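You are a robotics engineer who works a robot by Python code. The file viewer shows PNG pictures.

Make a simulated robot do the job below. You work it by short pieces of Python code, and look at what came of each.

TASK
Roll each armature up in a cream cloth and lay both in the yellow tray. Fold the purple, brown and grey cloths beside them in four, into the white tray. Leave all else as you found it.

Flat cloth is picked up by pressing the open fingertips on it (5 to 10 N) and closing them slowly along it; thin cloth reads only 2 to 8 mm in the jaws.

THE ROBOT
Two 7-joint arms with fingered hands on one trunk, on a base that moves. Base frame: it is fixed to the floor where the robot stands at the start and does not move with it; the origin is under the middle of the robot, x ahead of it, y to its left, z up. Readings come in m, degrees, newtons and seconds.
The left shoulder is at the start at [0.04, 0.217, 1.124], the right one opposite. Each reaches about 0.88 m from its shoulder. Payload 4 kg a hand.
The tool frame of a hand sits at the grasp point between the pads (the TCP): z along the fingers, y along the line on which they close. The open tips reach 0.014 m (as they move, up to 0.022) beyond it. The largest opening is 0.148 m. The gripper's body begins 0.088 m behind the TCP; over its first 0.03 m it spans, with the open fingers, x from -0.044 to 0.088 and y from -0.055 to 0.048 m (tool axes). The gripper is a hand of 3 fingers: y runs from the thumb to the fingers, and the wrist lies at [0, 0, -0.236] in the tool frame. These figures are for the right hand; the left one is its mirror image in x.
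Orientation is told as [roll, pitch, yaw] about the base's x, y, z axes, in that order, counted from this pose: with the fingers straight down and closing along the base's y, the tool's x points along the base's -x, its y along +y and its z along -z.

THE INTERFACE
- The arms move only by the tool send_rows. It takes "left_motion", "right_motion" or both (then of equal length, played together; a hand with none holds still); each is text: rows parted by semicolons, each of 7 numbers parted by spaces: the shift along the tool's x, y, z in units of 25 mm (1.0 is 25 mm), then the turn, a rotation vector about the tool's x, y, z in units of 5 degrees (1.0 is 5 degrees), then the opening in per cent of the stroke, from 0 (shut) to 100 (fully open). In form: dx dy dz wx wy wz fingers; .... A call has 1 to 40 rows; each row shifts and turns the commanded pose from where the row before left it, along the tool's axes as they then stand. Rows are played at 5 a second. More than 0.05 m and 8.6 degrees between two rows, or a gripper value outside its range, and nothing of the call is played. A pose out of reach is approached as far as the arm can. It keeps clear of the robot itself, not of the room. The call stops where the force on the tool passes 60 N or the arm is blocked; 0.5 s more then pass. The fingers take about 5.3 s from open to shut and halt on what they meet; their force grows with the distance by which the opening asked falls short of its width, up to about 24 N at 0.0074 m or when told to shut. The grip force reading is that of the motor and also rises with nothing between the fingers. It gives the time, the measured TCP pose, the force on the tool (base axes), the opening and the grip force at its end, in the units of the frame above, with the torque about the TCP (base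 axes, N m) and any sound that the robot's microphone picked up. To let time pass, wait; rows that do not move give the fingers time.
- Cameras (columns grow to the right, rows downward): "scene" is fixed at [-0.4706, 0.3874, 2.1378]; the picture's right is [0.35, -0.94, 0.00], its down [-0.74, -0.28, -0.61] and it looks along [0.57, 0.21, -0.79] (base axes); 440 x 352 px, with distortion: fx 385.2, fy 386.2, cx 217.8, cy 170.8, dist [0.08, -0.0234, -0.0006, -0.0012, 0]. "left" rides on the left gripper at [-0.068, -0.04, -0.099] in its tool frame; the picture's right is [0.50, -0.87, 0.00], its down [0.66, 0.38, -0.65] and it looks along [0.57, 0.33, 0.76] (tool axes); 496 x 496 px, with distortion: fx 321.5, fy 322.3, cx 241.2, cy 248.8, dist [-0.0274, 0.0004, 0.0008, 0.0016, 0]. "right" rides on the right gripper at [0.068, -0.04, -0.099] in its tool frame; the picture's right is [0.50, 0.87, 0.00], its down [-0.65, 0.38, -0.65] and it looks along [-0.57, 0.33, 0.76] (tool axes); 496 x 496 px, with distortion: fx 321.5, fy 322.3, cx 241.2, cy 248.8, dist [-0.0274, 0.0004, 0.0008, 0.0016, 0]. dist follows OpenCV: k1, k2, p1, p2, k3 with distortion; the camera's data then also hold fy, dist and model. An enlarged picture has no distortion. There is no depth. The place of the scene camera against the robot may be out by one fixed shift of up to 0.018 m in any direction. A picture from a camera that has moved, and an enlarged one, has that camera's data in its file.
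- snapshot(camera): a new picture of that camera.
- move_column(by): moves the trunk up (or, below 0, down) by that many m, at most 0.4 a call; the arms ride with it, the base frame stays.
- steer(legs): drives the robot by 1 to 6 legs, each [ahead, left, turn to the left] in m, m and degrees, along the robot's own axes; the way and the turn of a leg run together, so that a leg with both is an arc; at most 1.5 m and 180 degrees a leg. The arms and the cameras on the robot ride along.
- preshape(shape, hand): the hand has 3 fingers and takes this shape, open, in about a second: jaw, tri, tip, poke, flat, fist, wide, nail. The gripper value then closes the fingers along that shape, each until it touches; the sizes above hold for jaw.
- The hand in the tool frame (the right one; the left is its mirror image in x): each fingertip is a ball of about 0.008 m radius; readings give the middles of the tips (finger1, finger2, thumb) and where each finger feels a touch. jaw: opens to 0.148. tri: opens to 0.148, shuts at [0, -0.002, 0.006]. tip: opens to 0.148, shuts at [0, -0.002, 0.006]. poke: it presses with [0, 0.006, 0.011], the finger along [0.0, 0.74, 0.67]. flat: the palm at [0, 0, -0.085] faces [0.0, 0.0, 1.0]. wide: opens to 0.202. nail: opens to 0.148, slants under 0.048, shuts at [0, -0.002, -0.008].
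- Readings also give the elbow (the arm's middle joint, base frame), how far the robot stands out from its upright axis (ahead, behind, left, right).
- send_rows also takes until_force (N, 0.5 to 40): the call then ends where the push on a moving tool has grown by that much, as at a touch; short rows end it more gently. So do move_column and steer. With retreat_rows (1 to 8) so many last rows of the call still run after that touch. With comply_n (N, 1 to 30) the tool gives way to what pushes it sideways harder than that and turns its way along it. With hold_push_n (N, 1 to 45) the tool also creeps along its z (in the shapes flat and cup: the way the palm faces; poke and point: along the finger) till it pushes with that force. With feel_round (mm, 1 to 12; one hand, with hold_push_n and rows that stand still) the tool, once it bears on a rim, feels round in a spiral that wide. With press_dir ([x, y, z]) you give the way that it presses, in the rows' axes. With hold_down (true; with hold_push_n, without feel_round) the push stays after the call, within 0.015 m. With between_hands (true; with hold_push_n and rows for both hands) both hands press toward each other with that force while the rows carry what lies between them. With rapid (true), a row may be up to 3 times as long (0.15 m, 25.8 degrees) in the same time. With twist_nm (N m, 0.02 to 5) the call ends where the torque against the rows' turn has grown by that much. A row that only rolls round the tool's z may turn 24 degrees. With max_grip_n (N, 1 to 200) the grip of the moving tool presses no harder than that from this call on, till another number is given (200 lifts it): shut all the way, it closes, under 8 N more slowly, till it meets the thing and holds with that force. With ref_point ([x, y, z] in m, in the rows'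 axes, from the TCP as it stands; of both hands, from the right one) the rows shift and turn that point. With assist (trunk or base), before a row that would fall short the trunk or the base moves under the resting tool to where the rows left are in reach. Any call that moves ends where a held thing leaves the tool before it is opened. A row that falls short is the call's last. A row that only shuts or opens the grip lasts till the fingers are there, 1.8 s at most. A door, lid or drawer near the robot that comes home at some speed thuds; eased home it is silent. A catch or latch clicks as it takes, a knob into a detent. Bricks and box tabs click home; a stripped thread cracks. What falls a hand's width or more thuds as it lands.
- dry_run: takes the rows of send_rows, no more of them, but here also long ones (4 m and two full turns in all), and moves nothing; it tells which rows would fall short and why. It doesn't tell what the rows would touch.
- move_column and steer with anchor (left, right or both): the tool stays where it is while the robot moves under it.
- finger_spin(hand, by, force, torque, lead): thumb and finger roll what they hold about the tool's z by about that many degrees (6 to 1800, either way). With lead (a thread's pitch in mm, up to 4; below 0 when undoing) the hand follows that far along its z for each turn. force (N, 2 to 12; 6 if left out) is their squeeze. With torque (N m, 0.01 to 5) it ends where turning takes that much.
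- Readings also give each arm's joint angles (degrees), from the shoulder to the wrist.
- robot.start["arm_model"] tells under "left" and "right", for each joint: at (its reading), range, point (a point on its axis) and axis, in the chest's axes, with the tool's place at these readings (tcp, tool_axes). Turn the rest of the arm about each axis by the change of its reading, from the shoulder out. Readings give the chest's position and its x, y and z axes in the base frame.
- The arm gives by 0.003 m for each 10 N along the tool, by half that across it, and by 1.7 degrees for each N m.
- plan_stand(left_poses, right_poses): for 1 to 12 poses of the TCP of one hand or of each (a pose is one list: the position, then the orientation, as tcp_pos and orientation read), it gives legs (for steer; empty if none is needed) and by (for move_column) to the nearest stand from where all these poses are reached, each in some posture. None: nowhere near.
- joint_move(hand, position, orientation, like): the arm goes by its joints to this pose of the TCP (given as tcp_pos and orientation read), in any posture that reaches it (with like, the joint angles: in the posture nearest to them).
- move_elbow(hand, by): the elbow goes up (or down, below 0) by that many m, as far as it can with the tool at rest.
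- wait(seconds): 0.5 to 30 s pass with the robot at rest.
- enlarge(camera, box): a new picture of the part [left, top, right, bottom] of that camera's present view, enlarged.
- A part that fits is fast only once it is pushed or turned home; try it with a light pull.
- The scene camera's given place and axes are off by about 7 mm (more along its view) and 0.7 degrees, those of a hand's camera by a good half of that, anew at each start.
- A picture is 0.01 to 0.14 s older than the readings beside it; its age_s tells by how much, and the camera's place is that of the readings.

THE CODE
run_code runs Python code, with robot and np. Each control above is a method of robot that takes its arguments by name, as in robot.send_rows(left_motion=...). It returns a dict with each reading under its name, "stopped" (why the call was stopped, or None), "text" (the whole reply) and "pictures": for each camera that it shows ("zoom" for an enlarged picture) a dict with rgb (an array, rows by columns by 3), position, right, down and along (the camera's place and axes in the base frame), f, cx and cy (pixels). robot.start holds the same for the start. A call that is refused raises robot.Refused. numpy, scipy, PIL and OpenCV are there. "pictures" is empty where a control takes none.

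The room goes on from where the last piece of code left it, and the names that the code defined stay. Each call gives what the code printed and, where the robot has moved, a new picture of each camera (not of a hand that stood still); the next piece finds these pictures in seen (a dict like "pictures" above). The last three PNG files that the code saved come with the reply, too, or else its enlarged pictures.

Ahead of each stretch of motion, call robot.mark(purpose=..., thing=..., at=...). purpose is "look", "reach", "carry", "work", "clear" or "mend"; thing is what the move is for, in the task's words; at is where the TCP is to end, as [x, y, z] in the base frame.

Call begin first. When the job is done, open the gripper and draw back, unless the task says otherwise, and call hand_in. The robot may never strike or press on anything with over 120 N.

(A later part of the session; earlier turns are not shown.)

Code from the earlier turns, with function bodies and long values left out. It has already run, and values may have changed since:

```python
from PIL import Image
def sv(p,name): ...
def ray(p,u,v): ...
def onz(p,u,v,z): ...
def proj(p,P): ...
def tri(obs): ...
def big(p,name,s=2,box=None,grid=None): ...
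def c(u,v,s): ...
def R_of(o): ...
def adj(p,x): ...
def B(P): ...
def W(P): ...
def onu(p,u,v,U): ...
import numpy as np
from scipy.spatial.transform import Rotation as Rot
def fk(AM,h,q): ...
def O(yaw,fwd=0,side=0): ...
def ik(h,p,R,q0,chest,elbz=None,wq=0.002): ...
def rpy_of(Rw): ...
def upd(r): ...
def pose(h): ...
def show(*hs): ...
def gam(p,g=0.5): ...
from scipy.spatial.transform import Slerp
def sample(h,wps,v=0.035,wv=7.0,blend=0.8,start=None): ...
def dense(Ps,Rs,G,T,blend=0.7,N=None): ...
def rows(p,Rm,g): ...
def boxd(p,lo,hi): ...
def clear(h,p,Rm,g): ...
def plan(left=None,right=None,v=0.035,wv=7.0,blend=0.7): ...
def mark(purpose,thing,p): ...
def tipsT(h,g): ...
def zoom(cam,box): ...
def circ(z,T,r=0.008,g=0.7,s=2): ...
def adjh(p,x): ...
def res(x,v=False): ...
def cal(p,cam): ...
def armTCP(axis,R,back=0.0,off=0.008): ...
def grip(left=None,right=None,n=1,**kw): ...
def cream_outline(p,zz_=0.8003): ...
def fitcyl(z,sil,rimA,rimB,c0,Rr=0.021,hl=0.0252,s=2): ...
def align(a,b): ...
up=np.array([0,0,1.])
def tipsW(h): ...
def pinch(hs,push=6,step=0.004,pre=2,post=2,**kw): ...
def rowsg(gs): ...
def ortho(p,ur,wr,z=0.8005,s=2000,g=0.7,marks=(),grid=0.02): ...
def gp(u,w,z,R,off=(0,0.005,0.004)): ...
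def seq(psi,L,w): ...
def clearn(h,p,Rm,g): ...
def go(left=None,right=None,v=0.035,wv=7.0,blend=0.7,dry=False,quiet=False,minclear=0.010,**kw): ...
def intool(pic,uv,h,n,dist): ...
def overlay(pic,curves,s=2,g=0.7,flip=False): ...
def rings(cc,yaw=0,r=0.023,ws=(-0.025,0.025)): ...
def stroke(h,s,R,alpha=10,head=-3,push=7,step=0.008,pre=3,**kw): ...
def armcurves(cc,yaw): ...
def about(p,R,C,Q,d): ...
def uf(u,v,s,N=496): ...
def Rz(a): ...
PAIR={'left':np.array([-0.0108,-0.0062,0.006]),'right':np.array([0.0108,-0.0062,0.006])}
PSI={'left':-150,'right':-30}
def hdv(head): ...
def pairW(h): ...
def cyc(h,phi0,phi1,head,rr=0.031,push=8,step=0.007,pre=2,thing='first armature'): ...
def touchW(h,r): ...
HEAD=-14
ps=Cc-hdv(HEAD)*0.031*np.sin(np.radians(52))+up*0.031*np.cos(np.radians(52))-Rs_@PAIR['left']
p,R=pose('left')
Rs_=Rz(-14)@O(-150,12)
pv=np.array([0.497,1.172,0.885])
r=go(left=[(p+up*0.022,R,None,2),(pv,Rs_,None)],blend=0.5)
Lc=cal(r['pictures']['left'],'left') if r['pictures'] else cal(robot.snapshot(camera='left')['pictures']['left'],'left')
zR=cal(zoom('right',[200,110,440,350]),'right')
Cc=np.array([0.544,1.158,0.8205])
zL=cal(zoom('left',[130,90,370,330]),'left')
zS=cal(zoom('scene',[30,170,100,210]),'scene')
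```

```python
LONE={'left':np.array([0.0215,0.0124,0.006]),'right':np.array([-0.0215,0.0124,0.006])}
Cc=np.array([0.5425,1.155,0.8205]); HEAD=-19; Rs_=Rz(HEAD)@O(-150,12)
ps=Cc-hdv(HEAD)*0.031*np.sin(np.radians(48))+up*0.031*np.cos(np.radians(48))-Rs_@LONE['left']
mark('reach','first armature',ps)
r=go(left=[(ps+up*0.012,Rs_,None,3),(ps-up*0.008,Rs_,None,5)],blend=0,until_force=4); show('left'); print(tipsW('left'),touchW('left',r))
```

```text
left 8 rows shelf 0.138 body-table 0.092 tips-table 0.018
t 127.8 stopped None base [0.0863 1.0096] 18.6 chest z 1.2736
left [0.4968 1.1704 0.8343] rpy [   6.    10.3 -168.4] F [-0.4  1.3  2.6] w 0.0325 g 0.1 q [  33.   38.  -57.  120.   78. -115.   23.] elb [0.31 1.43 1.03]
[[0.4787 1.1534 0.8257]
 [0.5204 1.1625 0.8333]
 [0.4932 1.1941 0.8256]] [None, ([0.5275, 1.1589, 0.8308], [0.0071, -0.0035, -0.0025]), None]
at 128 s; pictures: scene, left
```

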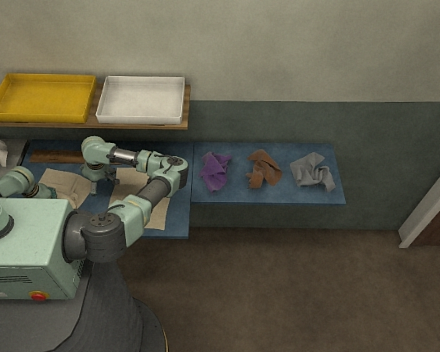

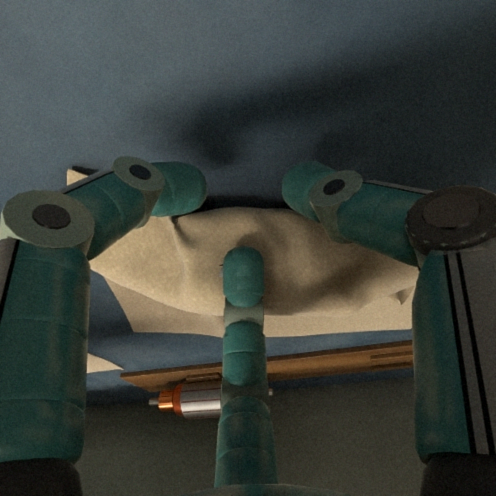

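```python
def cycw(h,tipT,T0,phi0,phi1,head,R0,R1=None,rr=0.031,dz=(0,0),n=7):
    """waypoints that lead the tip (tool offset tipT, now at T0) along a cycloid"""
    ph=np.radians(np.linspace(phi0,phi1,n)); hd=hdv(head); R1=R0 if R1 is None else R1
    Rs=Slerp([0,1],Rot.from_matrix([R0,R1]))(np.linspace(0,1,n)).as_matrix(); out=[]
    for i,(f,Rk) in enumerate(zip(ph,Rs)):
        q=T0+hd*rr*((f-ph[0])+np.sin(f)-np.sin(ph[0]))+up*(rr*(np.cos(f)-np.cos(ph[0]))+np.interp(i,[0,n-1],dz))
        out.append((q-Rk@tipT,Rk,None))
    return out[1:]
p,R=pose('left'); T0=p+R@LONE['left']; print(T0)
wl=cycw('left',LONE['left'],T0,-64,24,-21,R,Rz(-21)@O(-150,12),dz=(0,-0.001))
mark('work','first armature',wl[-1][0])
r=go(left=wl,v=0.007,blend=0.4); show('left'); print(tipsW('left'),touchW('left',r))
Cn=T0+hdv(-21)*0.031*(np.sin(np.radians(64))+np.radians(88)); Cn[2]=0.822; print(Cn)
zR=cal(zoom('right',[150,110,390,350]),'right'); Image.fromarray(overlay(zR,armcurves(Cn,21),1.8,flip=True)).save('a.png')
```

```text
[0.521  1.1621 0.8335]
left 15 rows shelf 0.064 body-table 0.092 tips-table 0.018
t 131.4 stopped None base [0.0863 1.0096] 18.6 chest z 1.2735
left [0.58   1.1398 0.8481] rpy [   5.9   10.6 -170.7] F [2.1 0.4 3.6] w 0.0327 g 0.1 q [  41.   29.  -56.  104.   81. -114.   13.] elb [0.36 1.38 1.04]
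[[0.5612 1.1236 0.8394]
 [0.6055 1.1299 0.8473]
 [0.5773 1.1637 0.8395]] [None, None, None]
[0.5915 1.135  0.822 ]
at 132 s; pictures: scene, left, a.png
```

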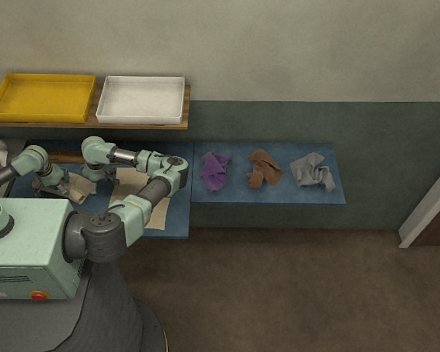

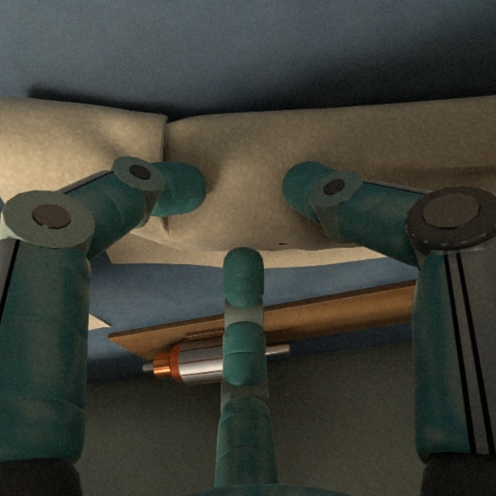

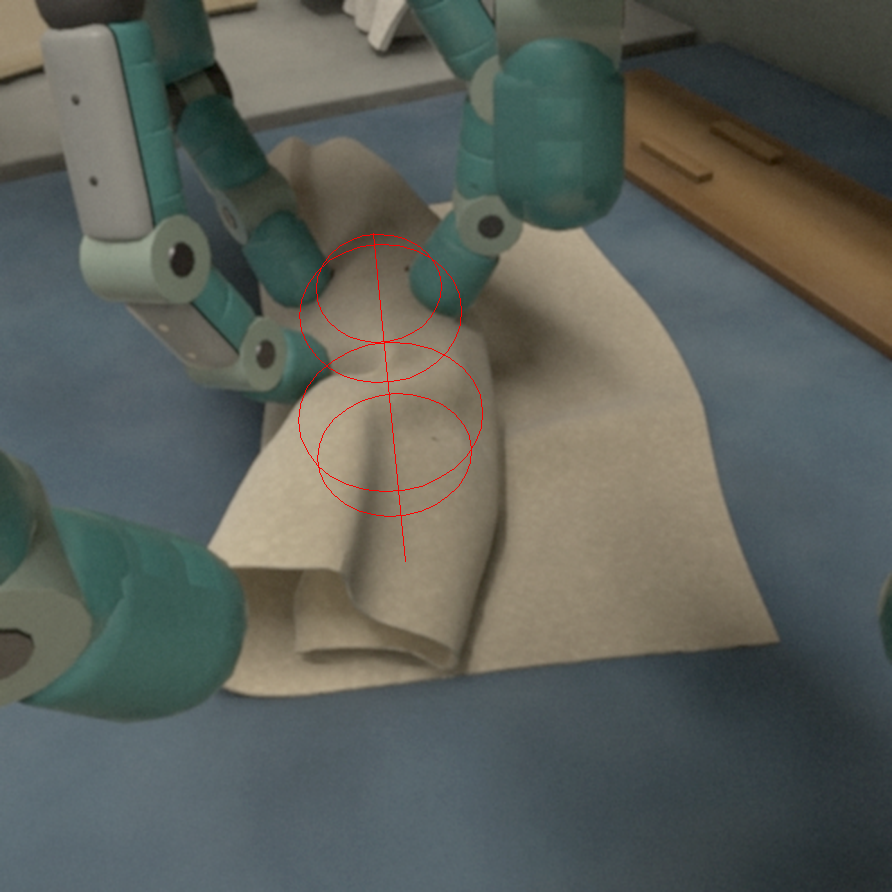

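```python
p,R=pose('left'); T0=p+R@PAIR['left']; print(T0)
wl=cycw('left',PAIR['left'],T0,-52,20,-19,R,Rz(-20)@O(-150,34),dz=(0,-0.001))
mark('work','first armature',wl[-1][0])
r=go(left=wl,v=0.007,blend=0.4); show('left'); print(tipsW('left'),touchW('left',r))
Cn=T0+hdv(-19)*0.031*(np.sin(np.radians(52))+np.radians(72)); Cn[2]=0.822; print(Cn)
zR=cal(zoom('right',[130,110,370,350]),'right'); Image.fromarray(overlay(zR,armcurves(Cn,20),1.8,flip=True)).save('a.png')
```

```text
[0.5698 1.1437 0.8396]
left 12 rows shelf 0.064 body-table 0.083 tips-table 0.032
t 134.6 stopped None base [0.0863 1.0095] 18.6 chest z 1.2734
left [0.6463 1.116  0.8613] rpy [  18.5   29.1 -165.2] F [ 2.6 -0.8  5. ] w 0.0338 g 0.1 q [ 35.  27. -50. 104.  52. -90.   0.] elb [0.34 1.37 1.01]
[[0.6317 1.098  0.8489]
 [0.6704 1.1073 0.8708]
 [0.6469 1.1385 0.8491]] [None, None, ([0.6472, 1.1367, 0.8393], [0.0003, -0.0018, -0.0098])]
[0.6298 1.1231 0.822 ]
at 135 s; pictures: scene, left, a.png
```

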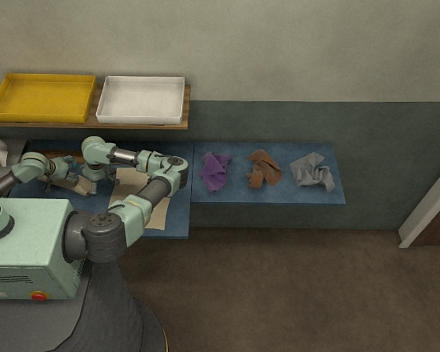

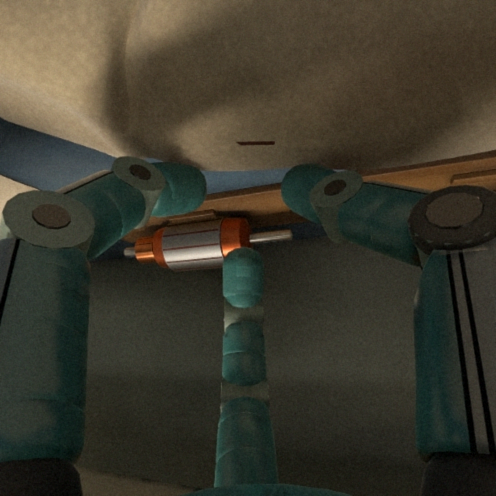

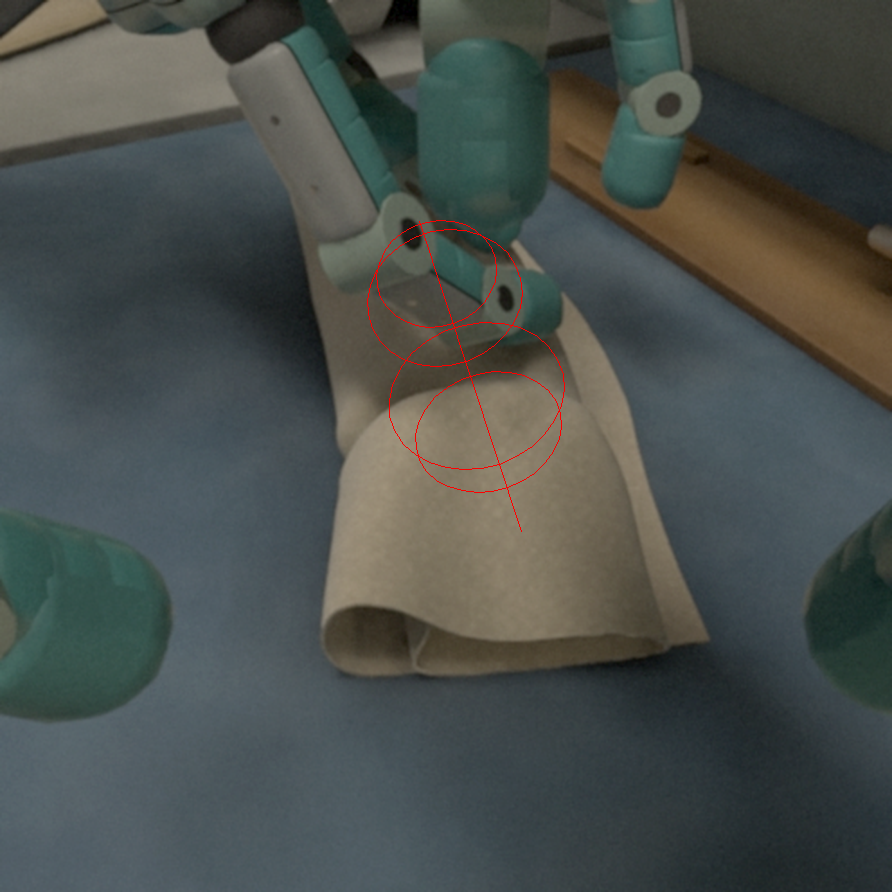

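```python
p,R=pose('left')
pv=p-hdv(-19)*0.065+up*0.03; Rv=Rz(-19)@O(-150,20)
mark('reach','first armature',pv)
r=go(left=[(p+up*0.024,R,None,2),(pv,Rv,None,3)],blend=0.4); show('left')
Lc=cal(robot.snapshot(camera='left')['pictures']['left'],'left')
zR=cal(zoom('right',[130,110,370,350]),'right'); Image.fromarray(overlay(zR,armcurves(Cn,20),1.8,flip=True)).save('a.png')
Image.fromarray(overlay(Lc,armcurves(Cn,20),2,flip=True)).save('b.png')
zS=cal(zoom('scene',[35,155,115,210]),'scene'); Image.fromarray(overlay(zS,armcurves(Cn,20),2,g=0.8)).save('c.png')
```

```text
left 7 rows shelf 0.075 body-table 0.084 tips-table 0.042
t 136.4 stopped None base [0.0863 1.0096] 18.6 chest z 1.2734
left [0.5849 1.139  0.8899] rpy [  10.6   17.1 -167.2] F [1.6 0.2 0.7] w 0.0336 g 0.1 q [  40.   31.  -52.  113.   78. -115.   18.] elb [0.36 1.39 1.04]
at 136 s; pictures: scene, left, a.png, b.png, c.png
```

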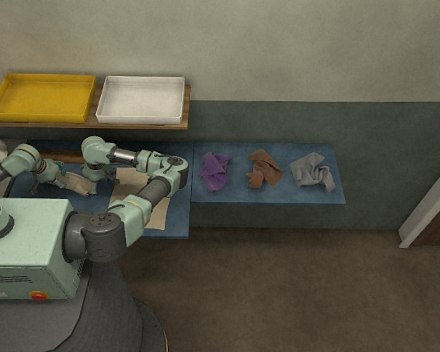

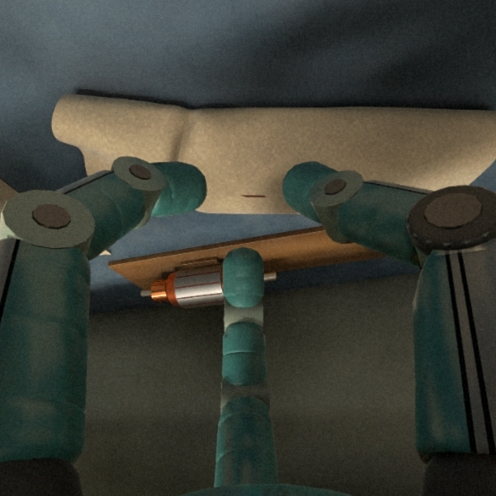

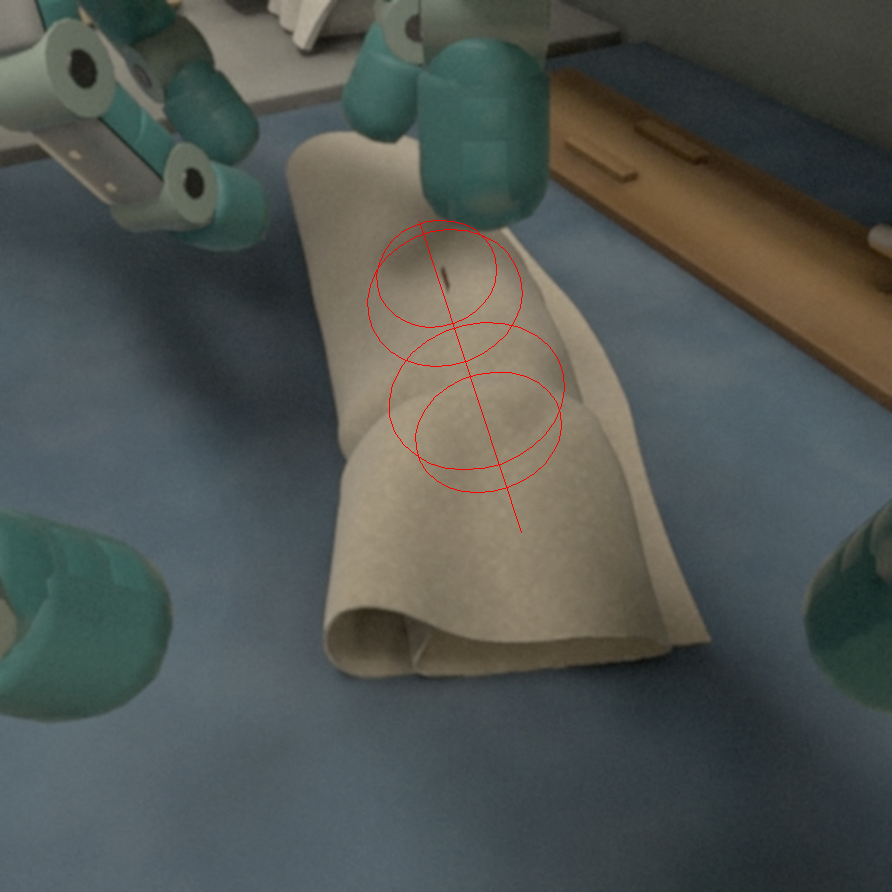

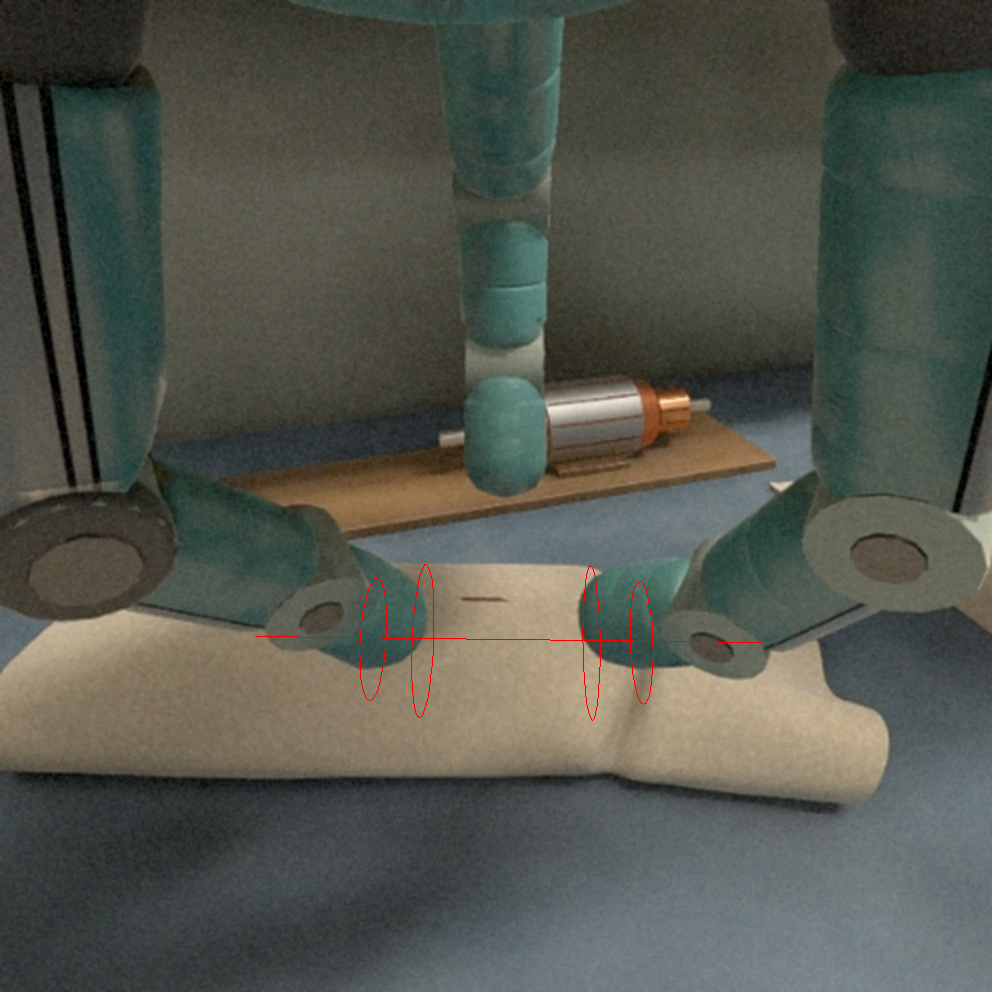

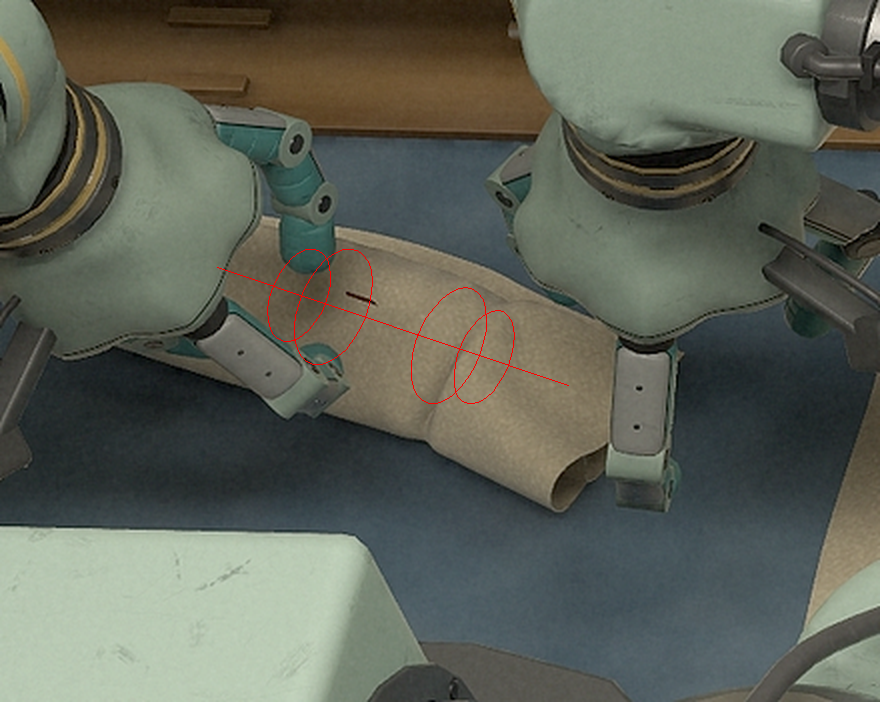

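```python
Cc=np.array([0.631,1.123,0.8215]); HEAD=-19; Ra=Rz(HEAD)@O(-150,32); Rb=Rz(HEAD)@O(-150,42)
T0=Cc-hdv(HEAD)*0.031*np.sin(np.radians(60))+up*0.031*np.cos(np.radians(60))
wl=[(T0-hdv(HEAD)*0.012+up*0.012-Ra@PAIR['left'],Ra,None,4),(T0-Ra@PAIR['left'],Ra,None,2.5)]+cycw('left',PAIR['left'],T0,-60,22,HEAD,Ra,Rb,rr=0.0315,dz=(0,0.0))
mark('work','first armature',wl[-1][0])
r=go(left=wl,v=0.007,blend=0.4); show('left'); print(tipsW('left'),touchW('left',r))
Cn=Cc+hdv(HEAD)*0.0315*np.radians(82); print(Cn)
zR=cal(zoom('right',[80,110,320,350]),'right'); Image.fromarray(overlay(zR,armcurves(Cn,19),1.8,flip=True)).save('a.png')
zS=cal(zoom('scene',[45,145,125,200]),'scene'); Image.fromarray(overlay(zS,armcurves(Cn,19),2,g=0.8)).save('c.png')
```

```text
left 20 rows shelf 0.079 body-table 0.068 tips-table 0.031
t 140.8 stopped None base [0.0863 1.0096] 18.6 chest z 1.2738
left [0.6899 1.1013 0.8623] rpy [  24.1   35.1 -161.2] F [2.  1.  1.2] w 0.0334 g 0.1 q [ 35.  24. -50.  97.  42. -78.  -5.] elb [0.34 1.35 1.01]
[[0.6772 1.0824 0.8491]
 [0.7127 1.0935 0.8751]
 [0.6917 1.1231 0.8492]] [None, None, None]
[0.6736 1.1083 0.8215]
at 141 s; pictures: scene, left, a.png, c.png
```

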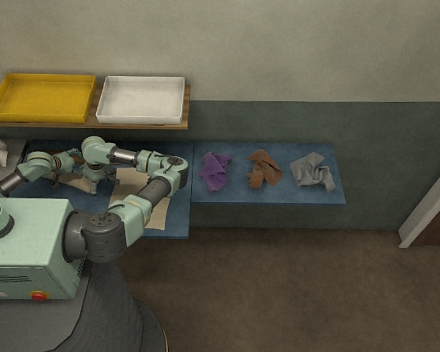

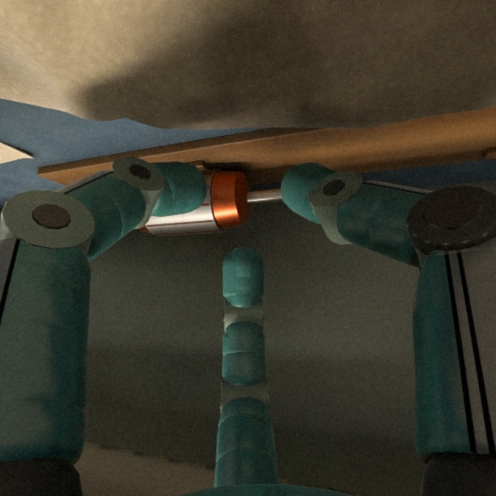

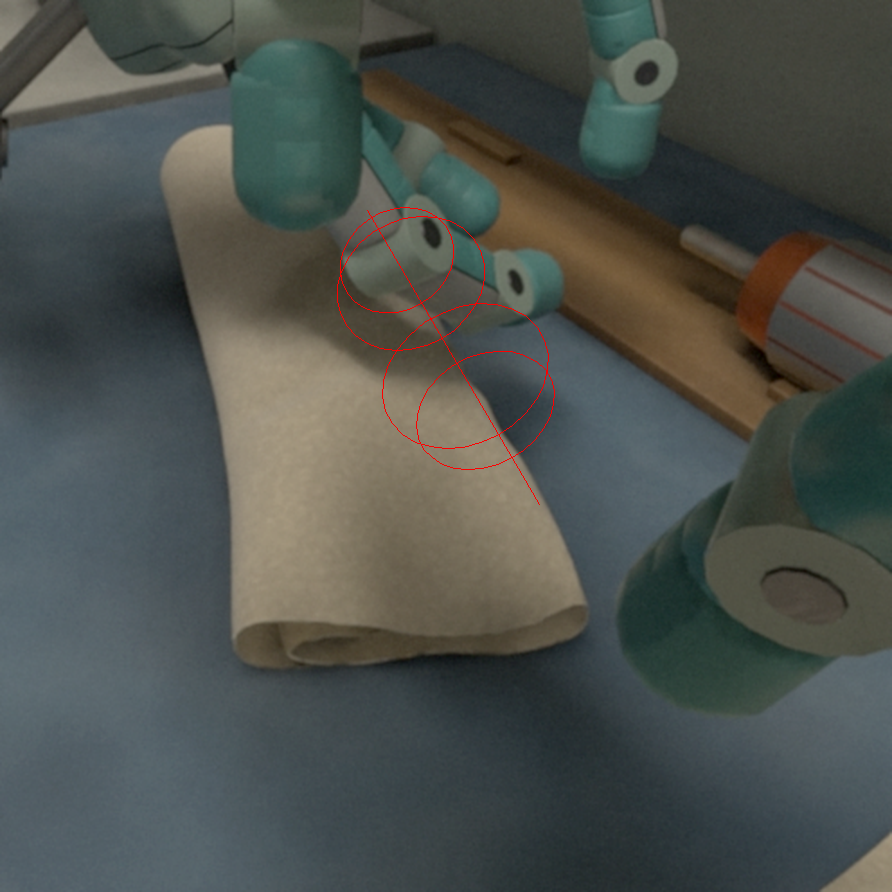

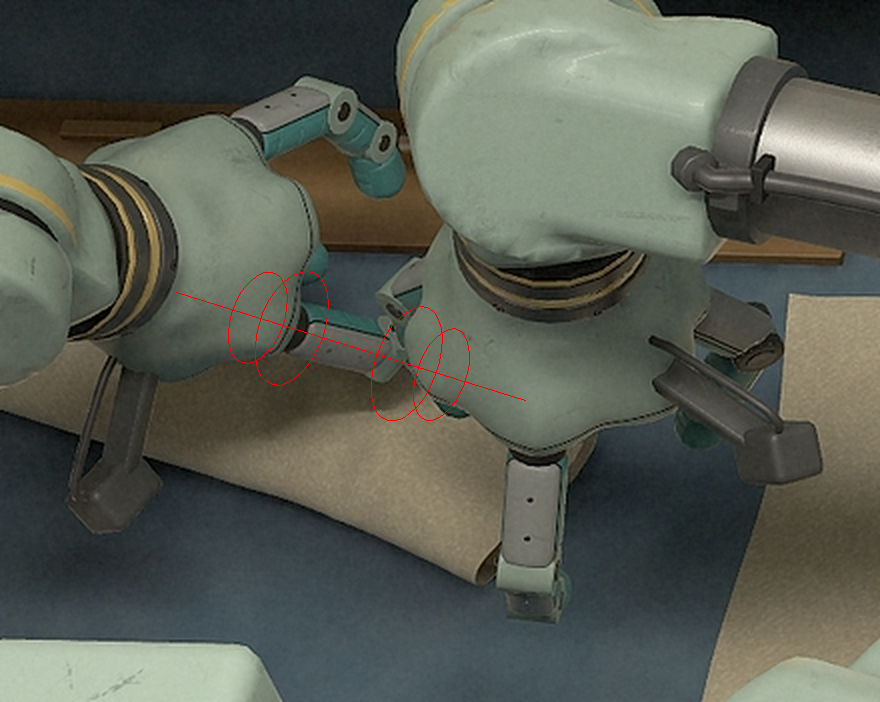

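```python
p,R=pose('left')
pv=np.array([0.60,1.135,0.895]); Rv=Rz(-19)@O(-150,22)
mark('reach','first armature',pv)
r=go(left=[(p+up*0.022-hdv(-19)*0.005,R,0.045,2.5),(pv,Rv,0.11,10)],blend=0.5); show('left')
Lc=cal(robot.snapshot(camera='left')['pictures']['left'],'left'); Cn=np.array([0.63,1.124,0.8215])
zR=cal(zoom('right',[110,100,370,360]),'right'); Image.fromarray(overlay(zR,[],1.8,flip=True)).save('a.png')
Image.fromarray(overlay(Lc,armcurves(Cn,19),2,flip=True)).save('b.png')
zS=cal(zoom('scene',[35,155,115,210]),'scene'); Image.fromarray(overlay(zS,[],2,g=0.8)).save('c.png')
```

```text
left 14 rows shelf 0.068 body-table 0.068 tips-table 0.042
t 144.5 stopped None base [0.0863 1.0096] 18.6 chest z 1.2738
left [0.5999 1.1357 0.895 ] rpy [  11.4   19.3 -167.2] F [1.6 0.1 0.8] w 0.1087 g 0.0 q [  40.   30.  -51.  112.   75. -114.   16.] elb [0.36 1.38 1.04]
at 145 s; pictures: scene, left, a.png, b.png, c.png
```

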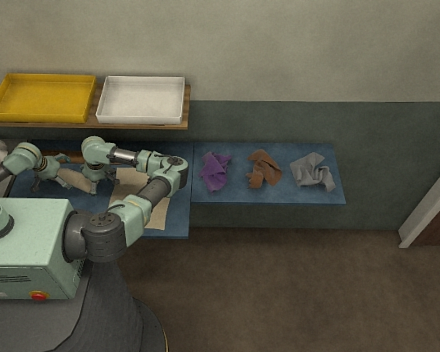

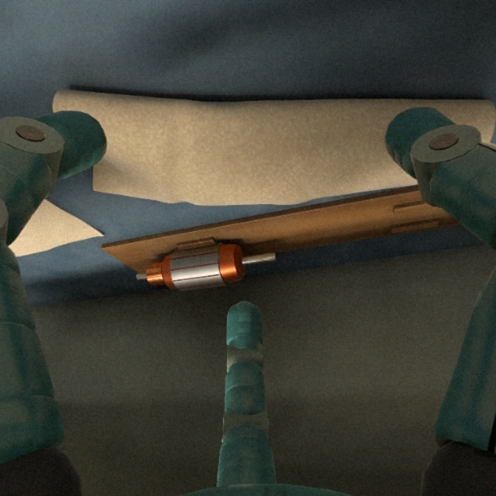

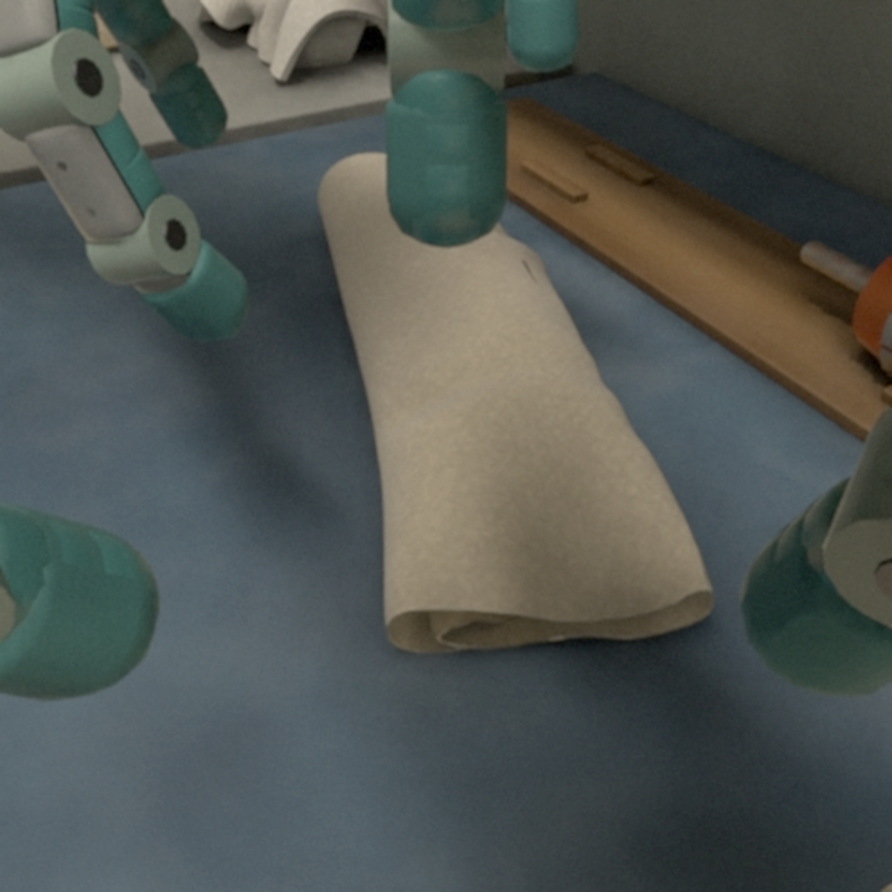

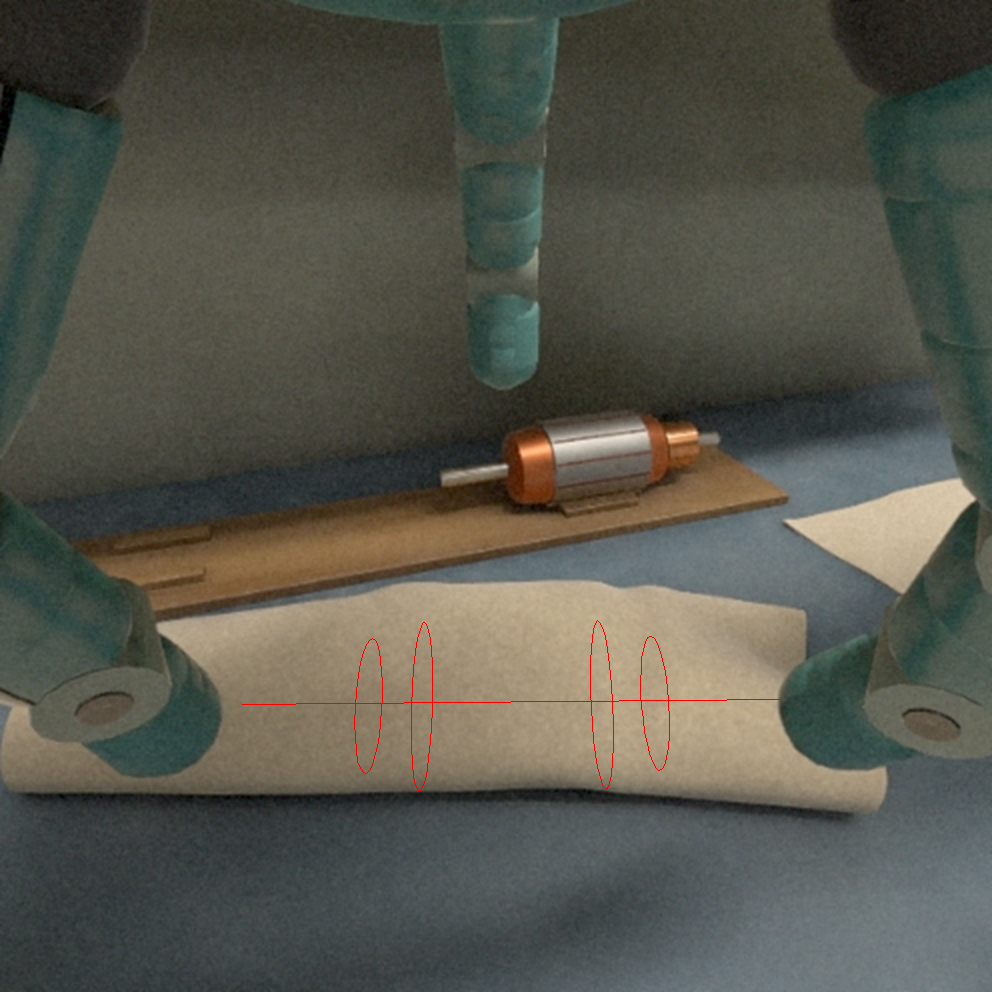

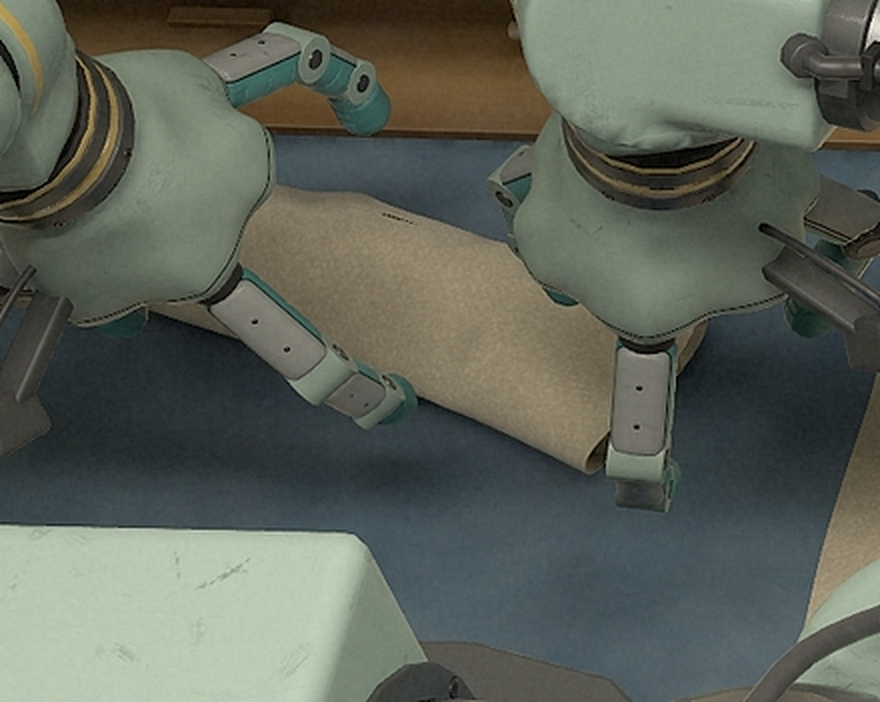

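```python
Cc=np.array([0.647,1.119,0.8205]); HEAD=-19; Ra=Rz(HEAD)@O(-150,32); Rb=Rz(HEAD)@O(-150,40)
Image.fromarray(overlay(Lc,armcurves(Cc,19),1.6,flip=True)).save('b.png')
T0=Cc-hdv(HEAD)*0.029*np.sin(np.radians(62))+up*0.029*np.cos(np.radians(62))
wl=[(T0-hdv(HEAD)*0.014+up*0.014-Ra@PAIR['left'],Ra,0.036,13),(T0-Ra@PAIR['left'],Ra,0.034,2.5)]+cycw('left',PAIR['left'],T0,-62,12,HEAD,Ra,Rb,rr=0.029,dz=(0,-0.002))
mark('work','first armature',wl[-1][0])
r=go(left=wl,v=0.006,blend=0.4); show('left'); print(tipsW('left'),touchW('left',r))
Cn=Cc+hdv(HEAD)*0.029*np.radians(74); print(Cn)
zR=cal(zoom('right',[80,110,320,350]),'right'); Image.fromarray(overlay(zR,armcurves(Cn,19),1.8,flip=True)).save('a.png')
```

```text
left 29 rows shelf 0.071 body-table 0.069 tips-table 0.028
t 150.9 stopped None base [0.0863 1.0095] 18.6 chest z 1.2739
left [0.6938 1.1018 0.8635] rpy [  22.6   33.9 -162.3] F [ 1.8 -0.1  8. ] w 0.0334 g 0.1 q [ 36.  23. -49.  95.  45. -80.  -6.] elb [0.35 1.35 1.01]
[[0.6819 1.0831 0.8507]
 [0.7146 1.0942 0.8744]
 [0.6951 1.1231 0.8507]] [None, None, ([0.6974, 1.1203, 0.8412], [0.0023, -0.0028, -0.0095])]
[0.6824 1.1068 0.8205]
at 151 s; pictures: scene, left, b.png, a.png
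```

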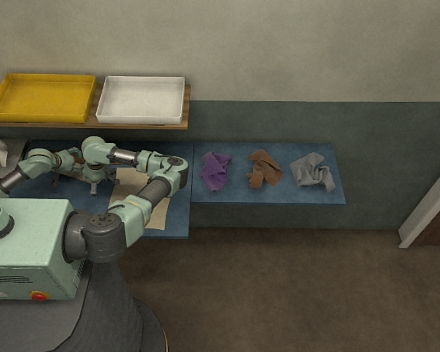

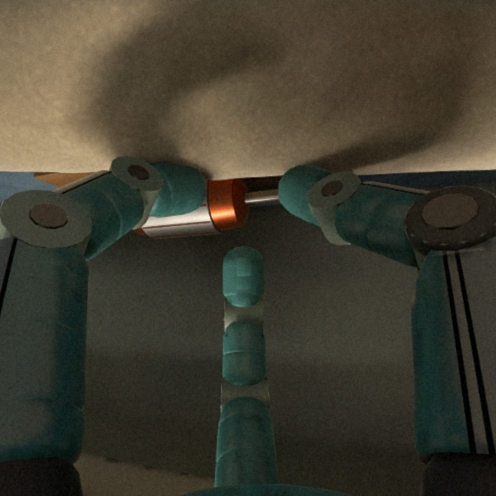

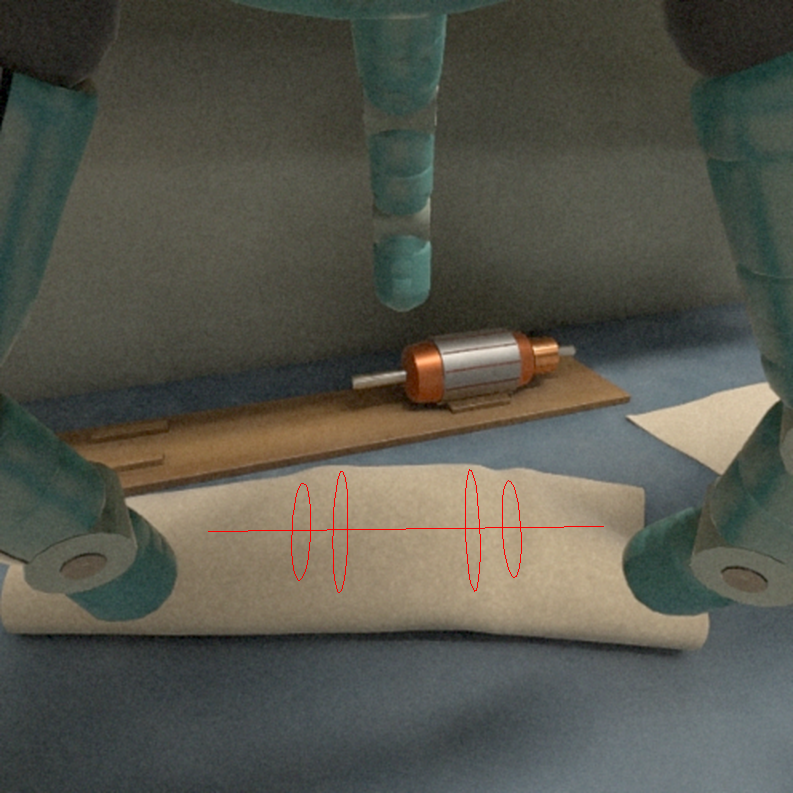

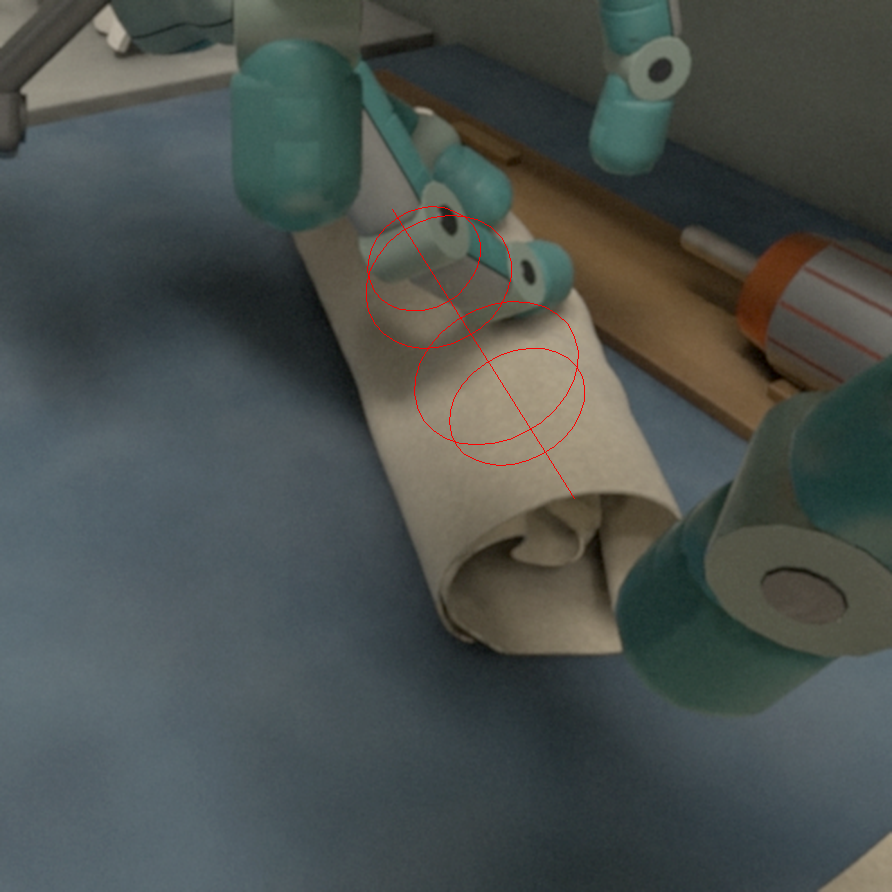

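```python
p,R=pose('left')
Rv=Rz(-19)@O(-150,42); pv=np.array([0.668,1.111,0.872])
mark('reach','first armature',pv)
r=go(left=[(p+up*0.018-hdv(-19)*0.003,R,0.045,2.5),(p+up*0.02-hdv(-19)*0.015,Rv,0.08,6),(pv,Rv,0.105,5)],blend=0.5); show('left')
Lc=cal(robot.snapshot(camera='left')['pictures']['left'],'left'); Cn=np.array([0.69,1.104,0.8215])
zR=cal(zoom('right',[80,110,320,350]),'right'); Image.fromarray(overlay(zR,armcurves(Cn,19),1.8,flip=True)).save('a.png')
Image.fromarray(overlay(Lc,armcurves(Cn,19),2,flip=True)).save('b.png')
zS=cal(zoom('scene',[45,145,125,200]),'scene'); Image.fromarray(overlay(zS,armcurves(Cn,19),2,g=0.8)).save('c.png')
```

```text
left 15 rows shelf 0.060 body-table 0.073 tips-table 0.040
t 154.3 stopped None base [0.0863 1.0096] 18.6 chest z 1.2739
left [0.6679 1.1121 0.8671] rpy [  24.3   35.2 -161.2] F [3.1 1.2 1. ] w 0.1034 g 0.0 q [ 32.  27. -49. 103.  42. -80.  -3.] elb [0.33 1.37 1.  ]
at 154 s; pictures: scene, left, a.png, b.png, c.png
```

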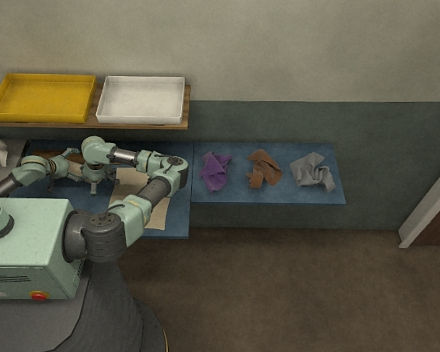

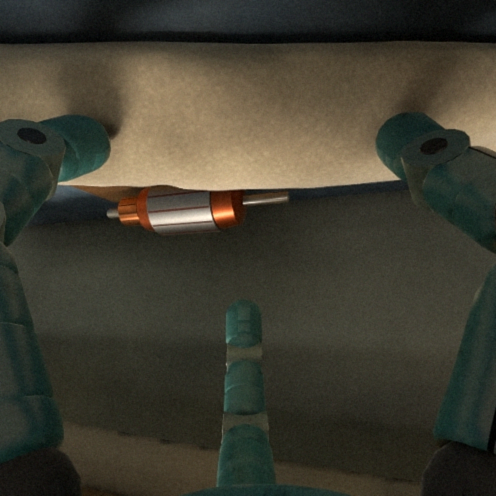

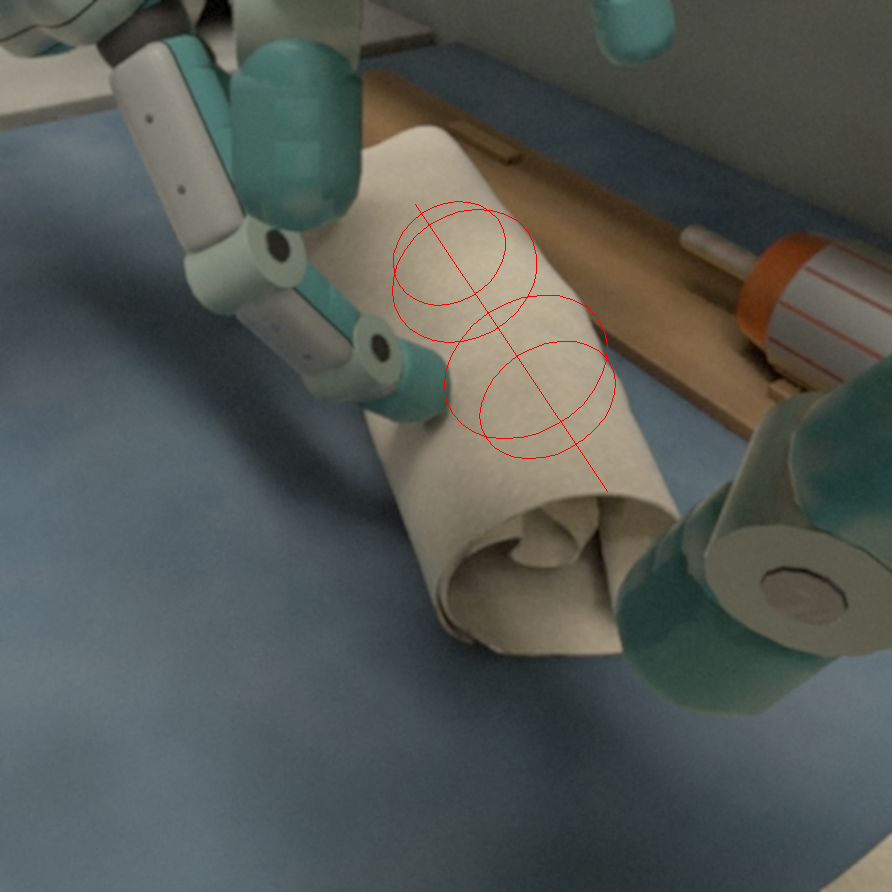

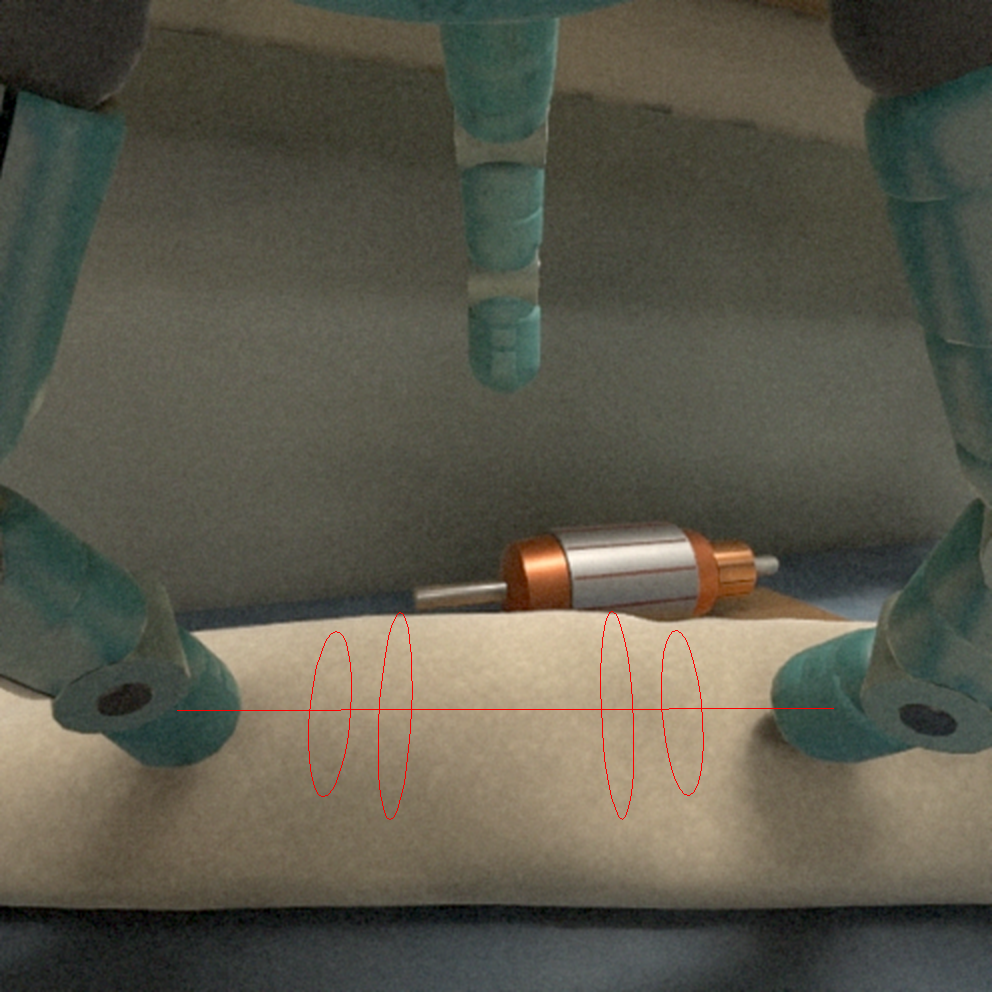

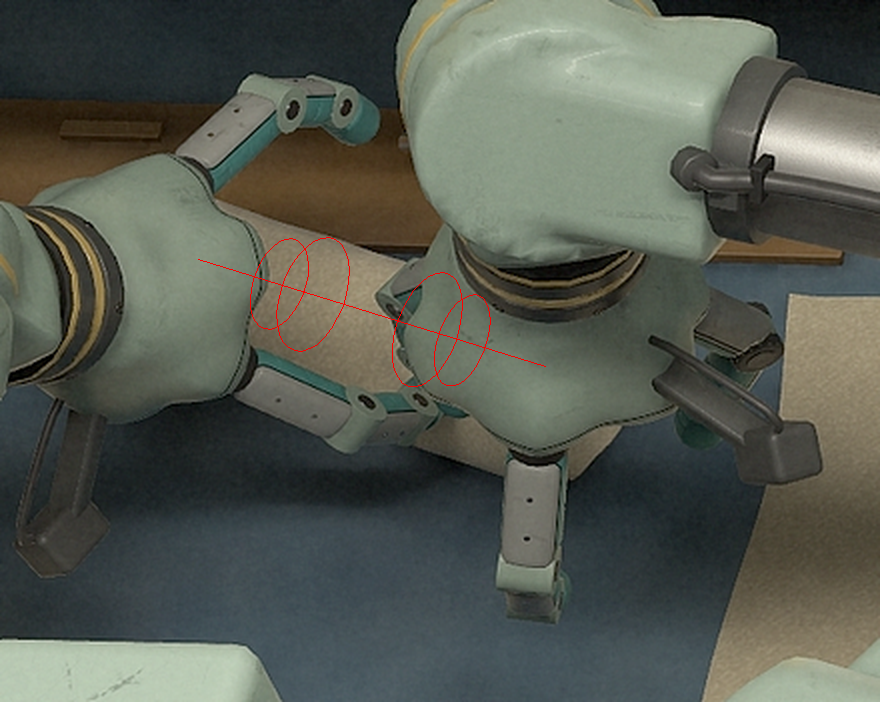

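```python
def pairT(h,g): r_=0.008+g/2; s_=-1 if h=='left' else 1; return np.array([s_*0.433*r_,-0.25*r_,0.006])
def cage(h,C,head,t,back,z,g): R=Rz(head)@O(PSI[h],t); q=np.array(C)-hdv(head)*back; q[2]=z; return (q-R@pairT(h,g),R,g)
Cc=np.array([0.6885,1.105,0.8215]); HEAD=-19
wl=[(*cage('left',Cc,HEAD,44,0.054,0.838,0.09),3),(*cage('left',Cc,HEAD,44,0.052,0.816,0.075),4),(*cage('left',Cc,HEAD,36,0.035,0.812,0.075),3),(*cage('left',Cc,HEAD,18,0.0335,0.8115,0.075),3),(*cage('left',Cc,HEAD,3,0.0335,0.810,0.075),3)]
mark('reach','first armature',wl[-1][0])
r=go(left=wl,blend=0.4); show('left'); print(tipsW('left'),touchW('left',r))
zR=cal(zoom('right',[80,110,320,350]),'right'); Image.fromarray(overlay(zR,armcurves(Cc,19),1.8,flip=True)).save('a.png')
```

```text
left 18 rows shelf 0.017 body-table 0.038 tips-table 0.002
t 158.8 stopped None base [0.0863 1.0096] 18.6 chest z 1.2739
left [0.6783 1.108  0.8172] rpy [   1.4    2.4 -168.7] F [-0.2 -0.3  1.5] w 0.0754 g 0.1 q [  52.   10.  -52.   60.   78. -109.   -7.] elb [0.43 1.26 1.06]
[[0.6443 1.078  0.8102]
 [0.7216 1.0938 0.8133]
 [0.6695 1.1534 0.8098]] [None, None, None]
at 159 s; pictures: scene, left, a.png
```

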